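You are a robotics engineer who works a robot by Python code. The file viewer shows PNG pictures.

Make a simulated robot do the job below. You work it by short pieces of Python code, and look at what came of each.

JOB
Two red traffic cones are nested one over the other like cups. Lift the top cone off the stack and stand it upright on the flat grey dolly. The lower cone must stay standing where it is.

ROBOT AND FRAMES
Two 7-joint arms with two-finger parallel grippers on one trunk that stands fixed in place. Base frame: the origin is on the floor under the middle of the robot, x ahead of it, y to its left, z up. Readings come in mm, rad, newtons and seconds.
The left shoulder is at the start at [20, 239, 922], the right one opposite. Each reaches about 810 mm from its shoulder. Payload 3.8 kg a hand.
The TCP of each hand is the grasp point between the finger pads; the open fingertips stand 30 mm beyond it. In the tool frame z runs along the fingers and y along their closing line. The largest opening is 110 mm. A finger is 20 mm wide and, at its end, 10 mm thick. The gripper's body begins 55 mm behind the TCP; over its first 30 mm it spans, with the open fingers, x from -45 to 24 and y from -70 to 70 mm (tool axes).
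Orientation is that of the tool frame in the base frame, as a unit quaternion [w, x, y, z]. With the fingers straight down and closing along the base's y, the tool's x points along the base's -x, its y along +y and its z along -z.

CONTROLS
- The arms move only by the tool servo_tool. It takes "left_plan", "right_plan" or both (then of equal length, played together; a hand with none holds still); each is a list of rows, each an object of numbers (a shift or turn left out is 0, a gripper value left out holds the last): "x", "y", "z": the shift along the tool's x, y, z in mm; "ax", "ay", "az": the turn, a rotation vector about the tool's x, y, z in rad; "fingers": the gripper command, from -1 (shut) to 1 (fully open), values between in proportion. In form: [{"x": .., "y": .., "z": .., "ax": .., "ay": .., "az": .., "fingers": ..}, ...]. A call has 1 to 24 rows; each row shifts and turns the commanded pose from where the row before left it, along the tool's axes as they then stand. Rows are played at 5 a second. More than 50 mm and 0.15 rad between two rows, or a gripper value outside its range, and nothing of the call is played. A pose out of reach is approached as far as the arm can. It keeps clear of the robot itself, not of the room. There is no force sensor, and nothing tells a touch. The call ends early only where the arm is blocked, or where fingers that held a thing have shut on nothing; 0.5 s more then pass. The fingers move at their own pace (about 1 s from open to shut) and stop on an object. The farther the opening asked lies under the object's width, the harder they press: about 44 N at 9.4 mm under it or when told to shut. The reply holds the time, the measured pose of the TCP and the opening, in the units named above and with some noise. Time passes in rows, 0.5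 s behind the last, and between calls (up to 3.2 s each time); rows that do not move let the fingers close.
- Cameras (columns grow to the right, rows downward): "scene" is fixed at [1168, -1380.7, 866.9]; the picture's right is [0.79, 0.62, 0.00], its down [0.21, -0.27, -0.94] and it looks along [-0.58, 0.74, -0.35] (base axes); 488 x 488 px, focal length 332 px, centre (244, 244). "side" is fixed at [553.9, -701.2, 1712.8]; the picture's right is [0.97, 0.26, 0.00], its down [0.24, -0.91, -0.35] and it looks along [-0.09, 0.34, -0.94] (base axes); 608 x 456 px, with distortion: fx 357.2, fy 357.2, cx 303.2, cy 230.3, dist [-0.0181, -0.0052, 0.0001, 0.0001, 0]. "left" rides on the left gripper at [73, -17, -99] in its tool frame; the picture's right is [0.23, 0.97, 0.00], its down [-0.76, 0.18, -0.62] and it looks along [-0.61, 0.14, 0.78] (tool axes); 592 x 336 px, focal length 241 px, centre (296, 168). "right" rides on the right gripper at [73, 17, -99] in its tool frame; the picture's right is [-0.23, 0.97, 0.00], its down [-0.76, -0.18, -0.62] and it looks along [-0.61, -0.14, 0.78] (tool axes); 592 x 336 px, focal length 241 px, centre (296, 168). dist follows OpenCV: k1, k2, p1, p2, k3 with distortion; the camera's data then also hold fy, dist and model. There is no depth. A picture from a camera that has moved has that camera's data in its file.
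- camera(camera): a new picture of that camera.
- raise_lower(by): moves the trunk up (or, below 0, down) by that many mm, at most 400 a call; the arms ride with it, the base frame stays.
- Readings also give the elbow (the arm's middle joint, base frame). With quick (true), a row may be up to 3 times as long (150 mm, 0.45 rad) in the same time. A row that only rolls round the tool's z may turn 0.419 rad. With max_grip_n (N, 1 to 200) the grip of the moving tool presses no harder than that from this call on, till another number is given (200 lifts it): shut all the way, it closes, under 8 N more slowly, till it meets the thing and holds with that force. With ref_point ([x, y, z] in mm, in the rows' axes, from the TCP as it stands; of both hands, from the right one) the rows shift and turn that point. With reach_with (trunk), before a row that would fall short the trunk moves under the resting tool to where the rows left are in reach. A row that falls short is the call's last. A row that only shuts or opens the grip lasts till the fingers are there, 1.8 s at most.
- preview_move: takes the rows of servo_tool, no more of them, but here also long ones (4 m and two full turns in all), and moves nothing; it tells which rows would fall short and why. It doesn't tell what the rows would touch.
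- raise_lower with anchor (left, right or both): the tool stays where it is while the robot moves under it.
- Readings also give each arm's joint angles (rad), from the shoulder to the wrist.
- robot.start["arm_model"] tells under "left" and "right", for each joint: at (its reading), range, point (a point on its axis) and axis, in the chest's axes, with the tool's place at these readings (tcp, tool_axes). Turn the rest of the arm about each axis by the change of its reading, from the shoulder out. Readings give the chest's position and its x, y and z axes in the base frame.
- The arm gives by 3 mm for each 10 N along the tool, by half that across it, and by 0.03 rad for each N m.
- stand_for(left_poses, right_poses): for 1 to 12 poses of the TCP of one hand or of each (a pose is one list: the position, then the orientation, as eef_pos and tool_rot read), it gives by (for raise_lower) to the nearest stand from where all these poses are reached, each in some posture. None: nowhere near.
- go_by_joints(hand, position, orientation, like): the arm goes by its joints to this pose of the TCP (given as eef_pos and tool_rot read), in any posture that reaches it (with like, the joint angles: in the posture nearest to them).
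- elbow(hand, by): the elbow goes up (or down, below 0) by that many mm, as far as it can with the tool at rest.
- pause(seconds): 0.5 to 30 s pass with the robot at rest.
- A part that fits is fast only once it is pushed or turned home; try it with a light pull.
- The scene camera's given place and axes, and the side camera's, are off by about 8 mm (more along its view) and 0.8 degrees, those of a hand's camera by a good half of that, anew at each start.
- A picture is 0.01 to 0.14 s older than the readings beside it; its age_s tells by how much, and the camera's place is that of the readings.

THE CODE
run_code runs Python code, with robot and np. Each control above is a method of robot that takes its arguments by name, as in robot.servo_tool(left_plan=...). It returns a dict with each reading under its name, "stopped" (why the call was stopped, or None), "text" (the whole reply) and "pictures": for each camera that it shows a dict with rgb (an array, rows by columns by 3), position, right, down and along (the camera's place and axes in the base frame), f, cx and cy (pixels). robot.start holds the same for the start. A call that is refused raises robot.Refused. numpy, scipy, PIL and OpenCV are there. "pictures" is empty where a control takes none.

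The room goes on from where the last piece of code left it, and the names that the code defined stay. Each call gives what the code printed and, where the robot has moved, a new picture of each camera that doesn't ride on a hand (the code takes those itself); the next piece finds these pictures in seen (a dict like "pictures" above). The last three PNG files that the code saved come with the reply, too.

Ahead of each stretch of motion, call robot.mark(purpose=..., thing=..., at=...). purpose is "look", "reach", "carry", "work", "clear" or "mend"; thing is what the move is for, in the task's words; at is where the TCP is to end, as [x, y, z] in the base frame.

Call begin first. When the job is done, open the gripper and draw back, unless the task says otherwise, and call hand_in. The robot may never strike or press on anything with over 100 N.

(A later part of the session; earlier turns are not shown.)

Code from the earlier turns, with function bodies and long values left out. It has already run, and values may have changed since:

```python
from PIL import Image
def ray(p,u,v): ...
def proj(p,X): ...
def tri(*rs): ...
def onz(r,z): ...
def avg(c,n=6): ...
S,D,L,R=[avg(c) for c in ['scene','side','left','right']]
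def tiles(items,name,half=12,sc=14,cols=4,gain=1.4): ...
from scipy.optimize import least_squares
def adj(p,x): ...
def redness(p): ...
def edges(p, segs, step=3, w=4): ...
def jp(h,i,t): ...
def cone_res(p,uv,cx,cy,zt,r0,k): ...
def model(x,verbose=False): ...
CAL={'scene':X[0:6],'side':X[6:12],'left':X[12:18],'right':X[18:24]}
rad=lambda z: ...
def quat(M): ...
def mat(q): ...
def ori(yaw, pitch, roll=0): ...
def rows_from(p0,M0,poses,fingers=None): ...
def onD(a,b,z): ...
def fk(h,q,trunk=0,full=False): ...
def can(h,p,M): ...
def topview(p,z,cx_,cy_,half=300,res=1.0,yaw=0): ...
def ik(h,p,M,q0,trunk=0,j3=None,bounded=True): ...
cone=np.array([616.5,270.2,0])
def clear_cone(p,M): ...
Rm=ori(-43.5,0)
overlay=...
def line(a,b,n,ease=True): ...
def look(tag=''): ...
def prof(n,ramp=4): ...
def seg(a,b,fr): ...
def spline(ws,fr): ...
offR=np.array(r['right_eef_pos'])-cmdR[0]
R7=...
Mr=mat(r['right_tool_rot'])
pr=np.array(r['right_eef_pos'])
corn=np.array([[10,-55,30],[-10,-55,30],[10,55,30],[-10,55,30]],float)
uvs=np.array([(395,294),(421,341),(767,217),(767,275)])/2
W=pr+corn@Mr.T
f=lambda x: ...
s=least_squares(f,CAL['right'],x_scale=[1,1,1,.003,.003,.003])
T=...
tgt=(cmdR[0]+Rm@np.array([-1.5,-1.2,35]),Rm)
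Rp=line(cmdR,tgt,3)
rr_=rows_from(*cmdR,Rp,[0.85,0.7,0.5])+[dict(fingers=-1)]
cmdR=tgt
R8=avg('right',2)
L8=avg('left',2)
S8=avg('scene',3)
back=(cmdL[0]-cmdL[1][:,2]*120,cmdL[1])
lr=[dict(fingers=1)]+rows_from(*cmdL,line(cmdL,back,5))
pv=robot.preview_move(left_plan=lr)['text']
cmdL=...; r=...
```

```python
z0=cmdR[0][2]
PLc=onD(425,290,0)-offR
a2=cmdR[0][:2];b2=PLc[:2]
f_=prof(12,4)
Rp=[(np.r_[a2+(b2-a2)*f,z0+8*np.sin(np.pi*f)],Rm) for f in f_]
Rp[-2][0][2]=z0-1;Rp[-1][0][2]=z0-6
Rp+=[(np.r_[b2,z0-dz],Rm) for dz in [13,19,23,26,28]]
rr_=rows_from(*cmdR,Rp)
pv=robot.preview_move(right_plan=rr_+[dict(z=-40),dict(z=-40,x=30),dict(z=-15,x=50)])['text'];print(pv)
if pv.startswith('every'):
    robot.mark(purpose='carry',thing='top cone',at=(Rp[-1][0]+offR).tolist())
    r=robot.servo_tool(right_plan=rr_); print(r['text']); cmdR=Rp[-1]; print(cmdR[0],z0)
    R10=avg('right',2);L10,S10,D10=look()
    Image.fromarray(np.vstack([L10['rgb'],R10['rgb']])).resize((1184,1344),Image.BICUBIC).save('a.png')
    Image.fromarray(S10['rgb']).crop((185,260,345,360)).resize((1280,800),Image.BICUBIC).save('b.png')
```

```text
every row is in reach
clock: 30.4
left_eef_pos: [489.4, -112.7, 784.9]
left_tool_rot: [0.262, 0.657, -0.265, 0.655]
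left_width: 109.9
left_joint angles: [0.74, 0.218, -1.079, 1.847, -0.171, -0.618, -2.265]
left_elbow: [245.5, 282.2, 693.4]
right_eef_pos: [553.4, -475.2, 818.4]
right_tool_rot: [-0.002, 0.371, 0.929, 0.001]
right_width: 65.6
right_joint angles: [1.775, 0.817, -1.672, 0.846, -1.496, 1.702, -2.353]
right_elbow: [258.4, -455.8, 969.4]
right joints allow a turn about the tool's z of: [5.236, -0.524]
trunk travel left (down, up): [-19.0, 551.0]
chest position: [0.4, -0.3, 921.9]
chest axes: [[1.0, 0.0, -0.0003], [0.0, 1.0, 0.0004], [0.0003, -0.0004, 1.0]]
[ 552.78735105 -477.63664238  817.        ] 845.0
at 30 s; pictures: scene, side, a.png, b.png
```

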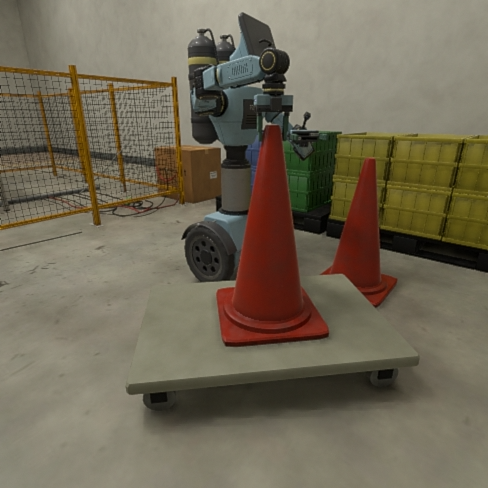

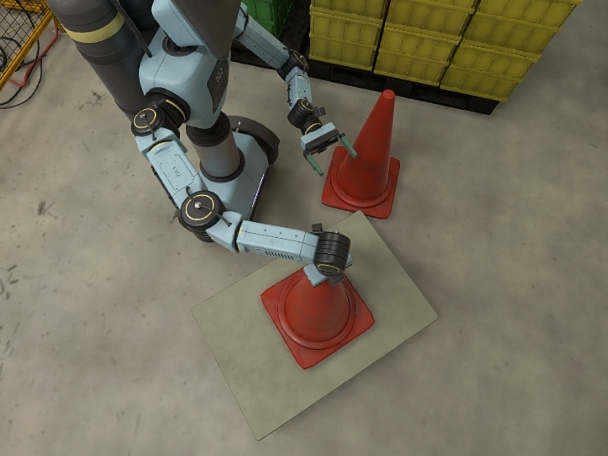

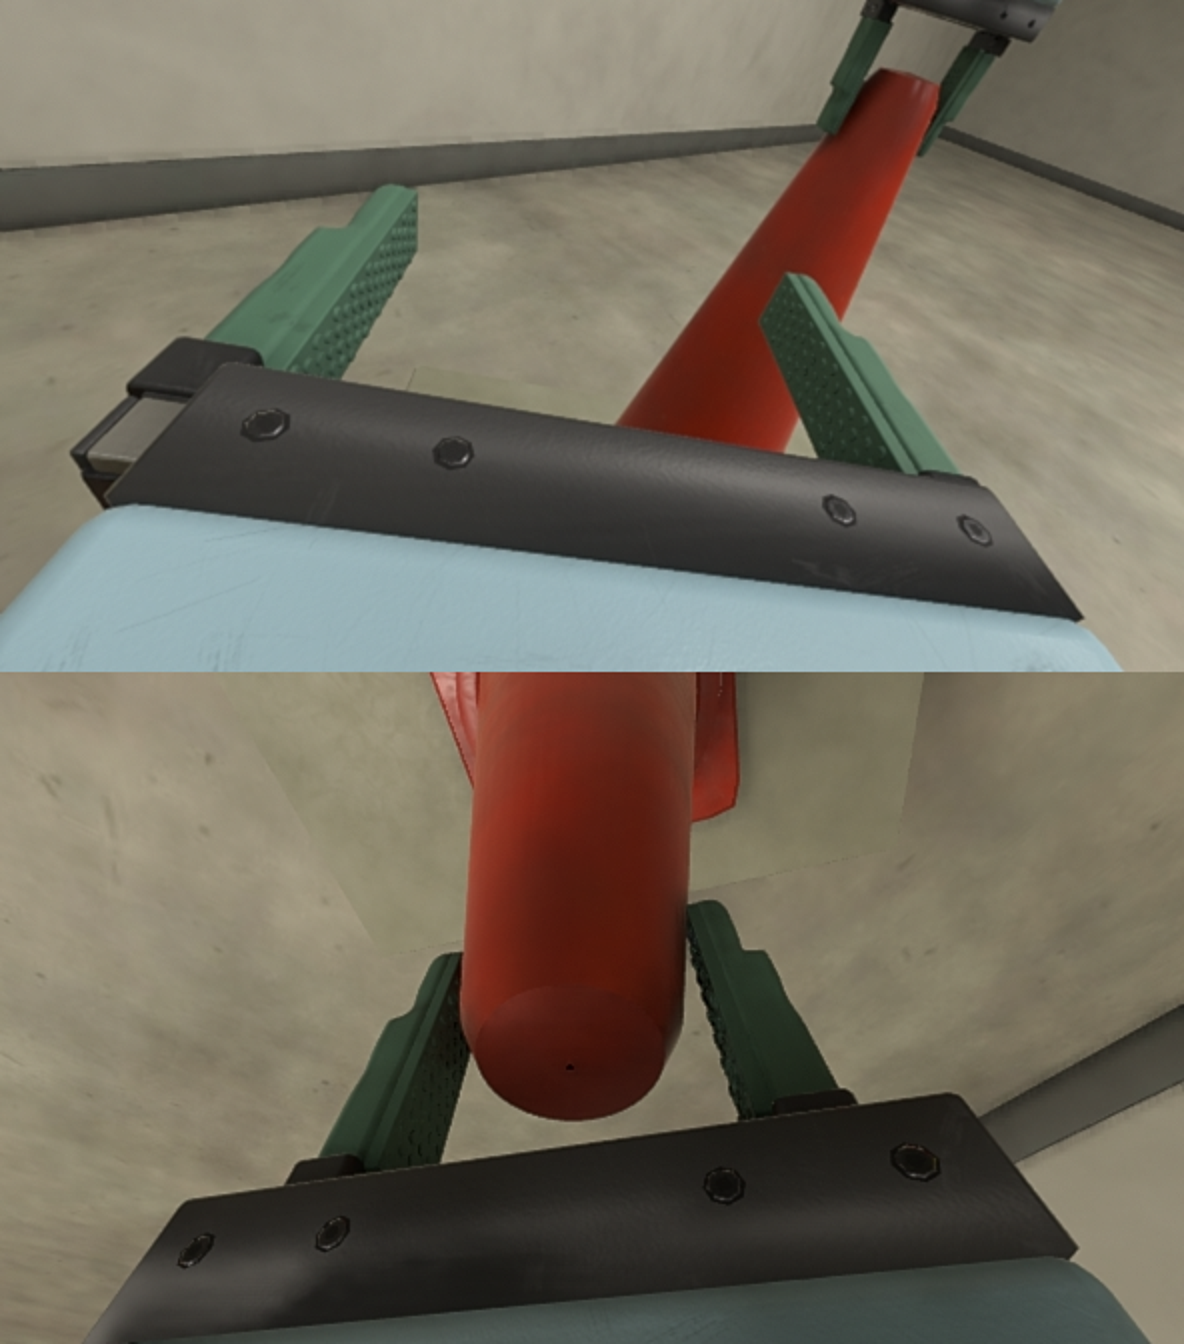

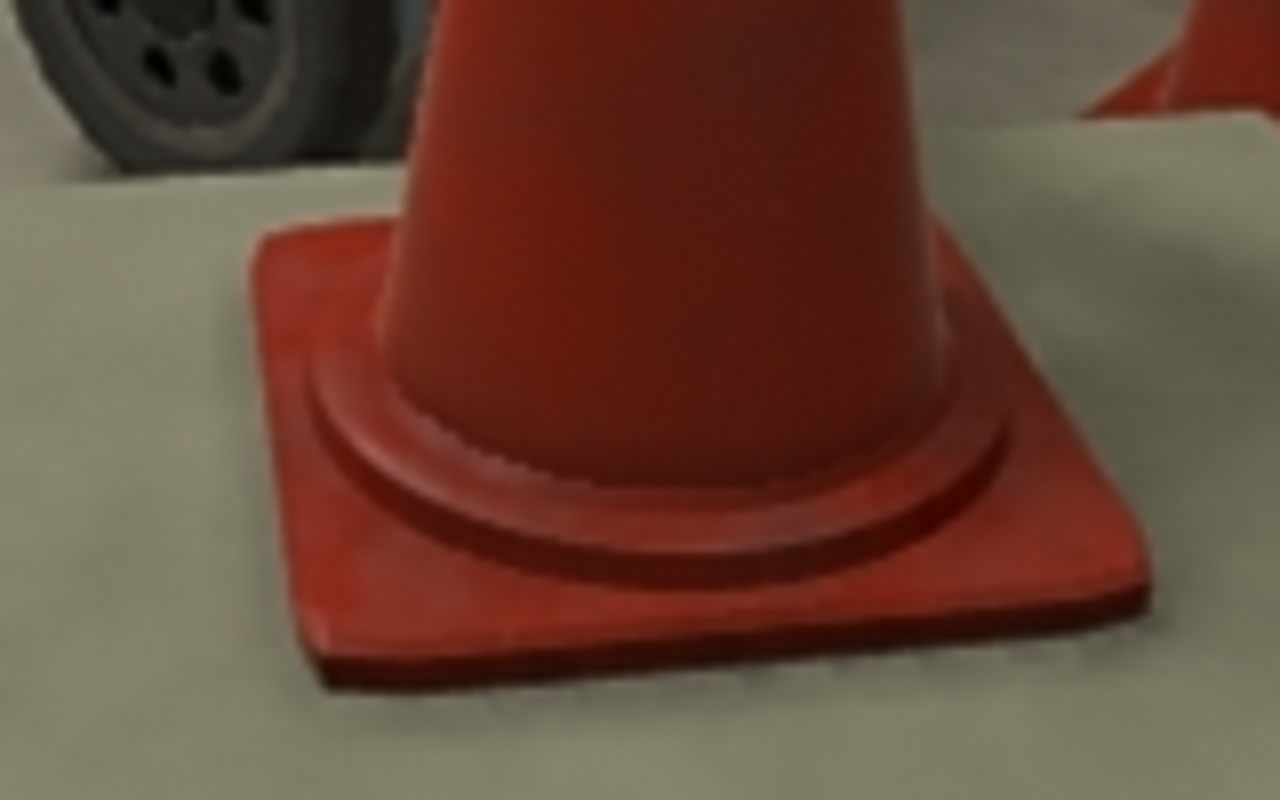

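```python
p=cmdR[0]; u=np.array([-.92,.39,0])
Rp=[(p+u*h+[0,0,z],Rm) for h,z in [(0,15),(4,48),(22,80),(60,97),(100,102),(120,102)]]
rr_=[dict(fingers=1)]+rows_from(*cmdR,Rp)
pv=robot.preview_move(right_plan=rr_)['text'];print(pv)
if pv.startswith('every'):
    robot.mark(purpose='clear',thing='top cone',at=(Rp[-1][0]+offR).tolist())
    r=robot.servo_tool(right_plan=rr_); print(r['text']); cmdR=Rp[-1]
    L11,S11,D11=look()
    overlay(adj(S11,CAL['scene']),'a.png',c=[553.4,-475.2],zt_=835,sc=2,zs=(0,620))
    overlay(adj(D11,CAL['side']),'b.png',c=cone,zt_=675.5,sc=2,zs=(0,620))
    Image.fromarray(((D11['rgb'].astype(float)+D['rgb'])/2).astype(np.uint8)).resize((1216,912),Image.BICUBIC).save('c.png')
```

```text
every row is in reach
clock: 32.7
left_eef_pos: [489.2, -112.4, 785.0]
left_tool_rot: [0.261, 0.658, -0.265, 0.655]
left_width: 109.9
left_joint angles: [0.742, 0.218, -1.079, 1.847, -0.169, -0.62, -2.265]
left_elbow: [249.7, 282.0, 693.1]
right_eef_pos: [442.3, -428.2, 921.1]
right_tool_rot: [0.001, 0.371, 0.929, 0.0]
right_width: 109.4
right_joint angles: [2.035, 1.091, -1.632, 1.473, -1.386, 1.936, -1.97]
right_elbow: [175.4, -515.7, 999.7]
right joints allow a turn about the tool's z of: [4.887, -1.047]
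trunk travel left (down, up): [-19.0, 551.0]
chest position: [-0.4, -0.2, 922.4]
chest axes: [[1.0, -0.0001, 0.0], [0.0001, 1.0, 0.0], [0.0, 0.0, 1.0]]
at 33 s; pictures: scene, side, a.png, b.png, c.png
```

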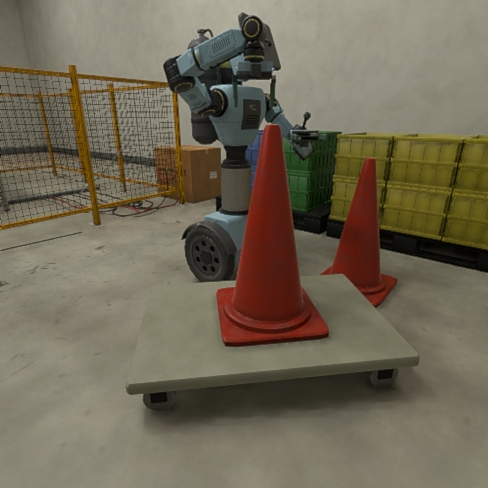

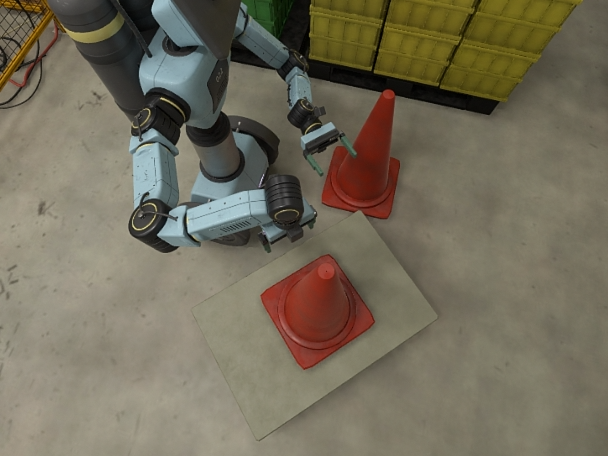

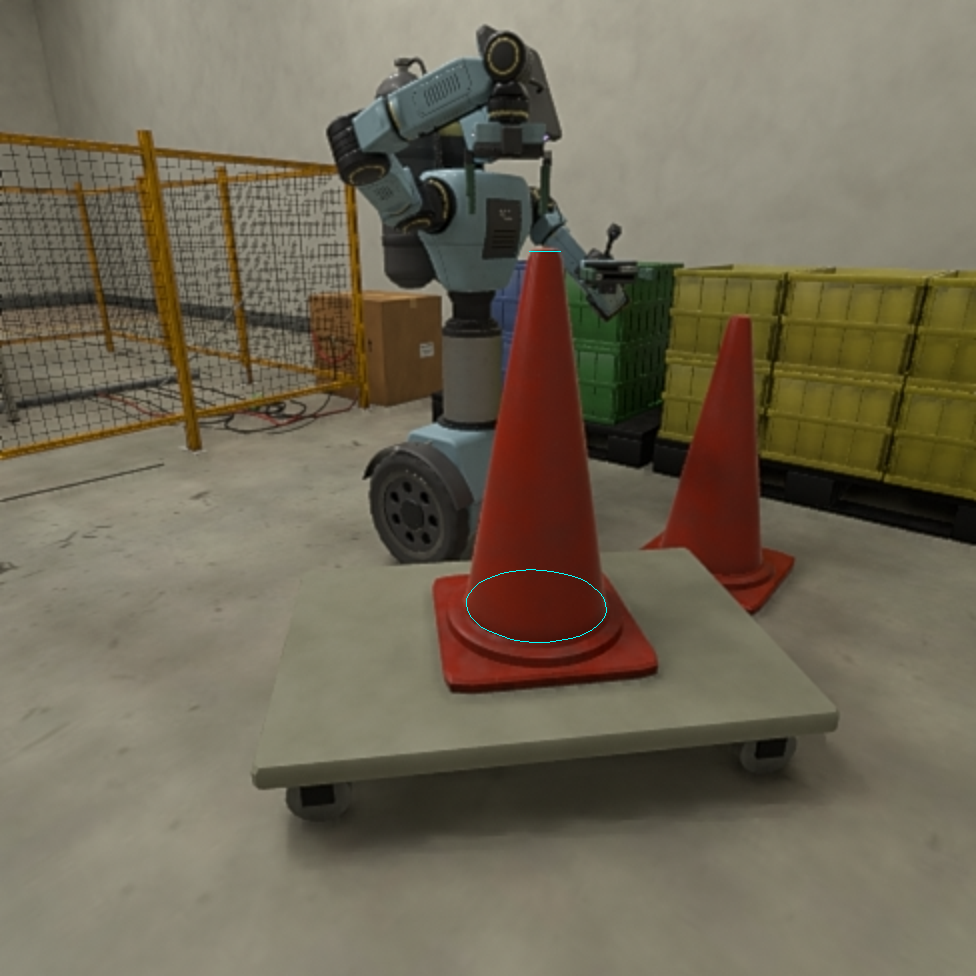

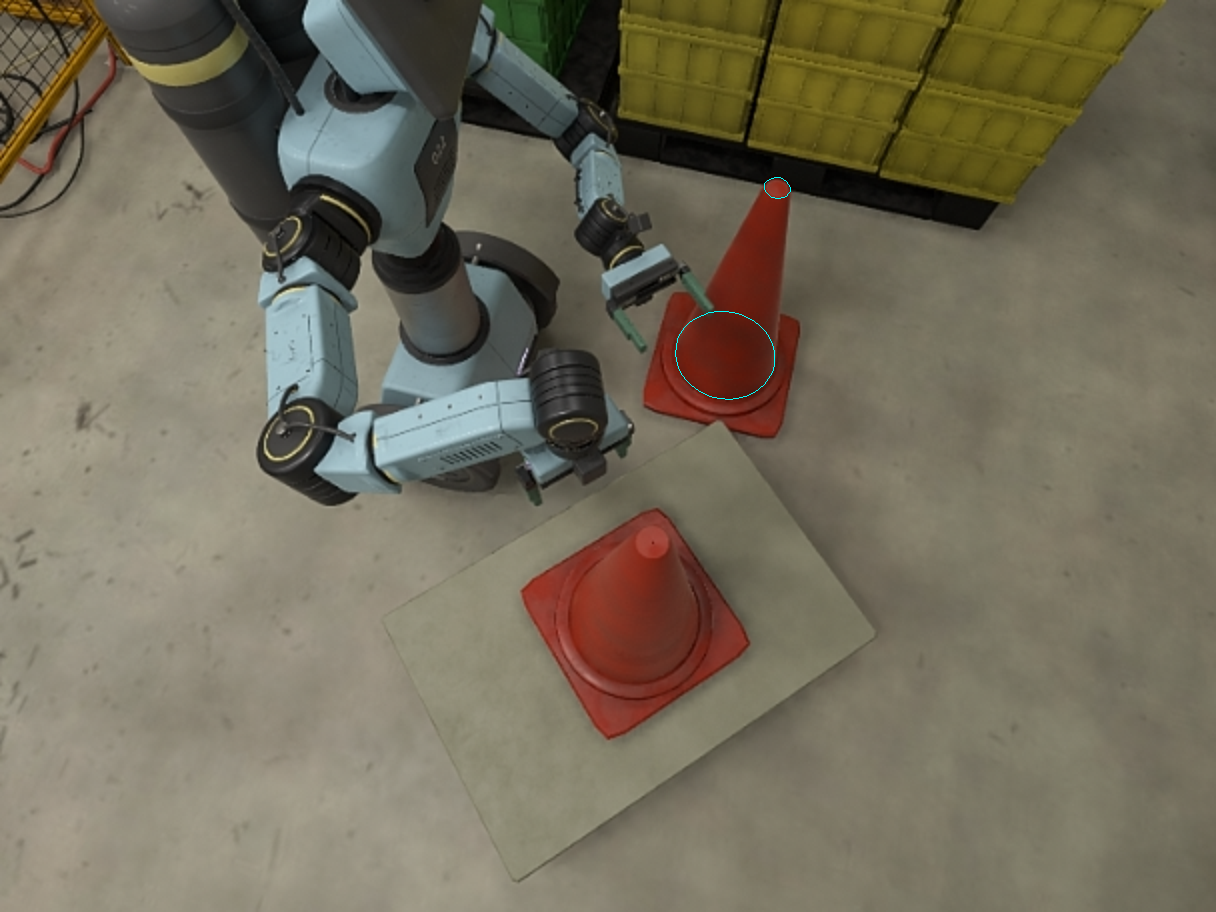

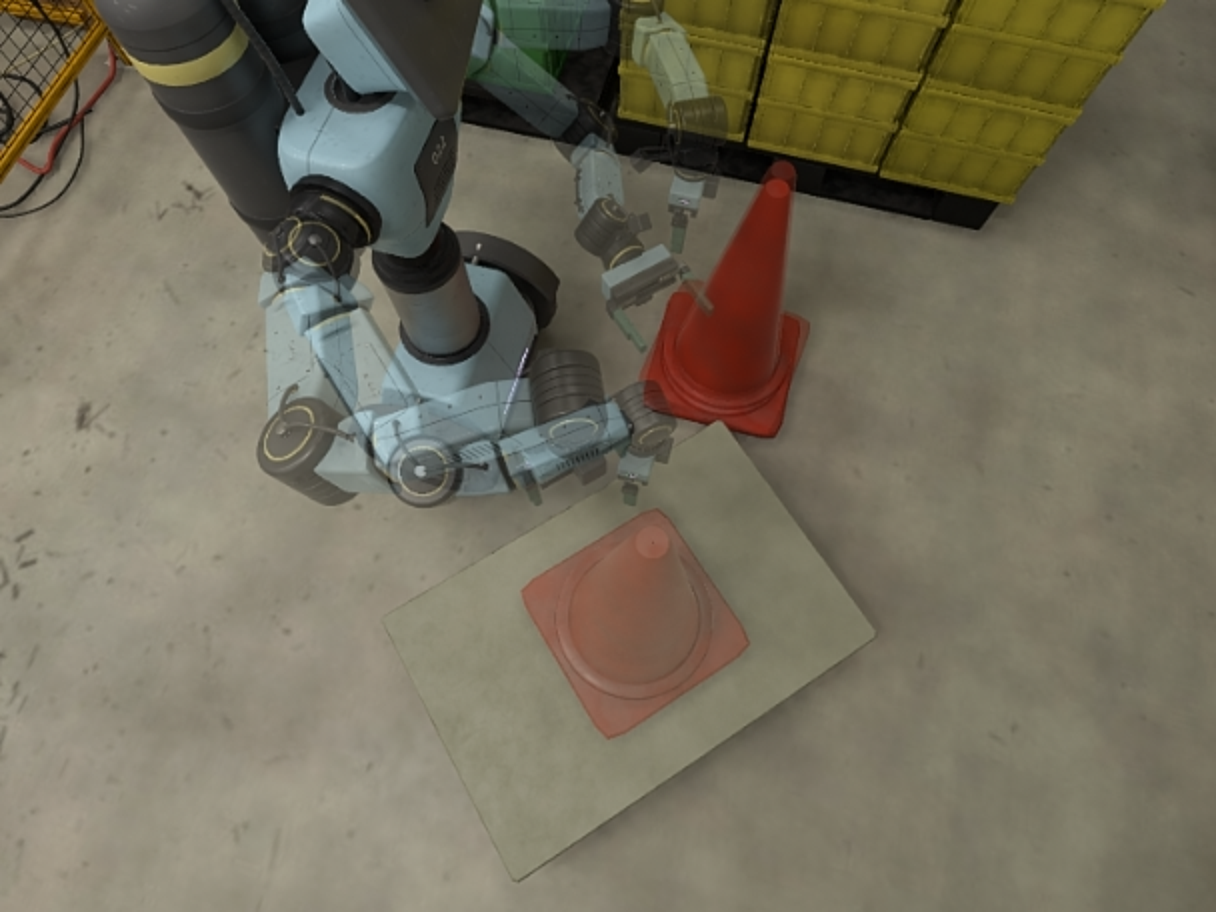

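Request:
hand_in()

```text
Handed in.
```

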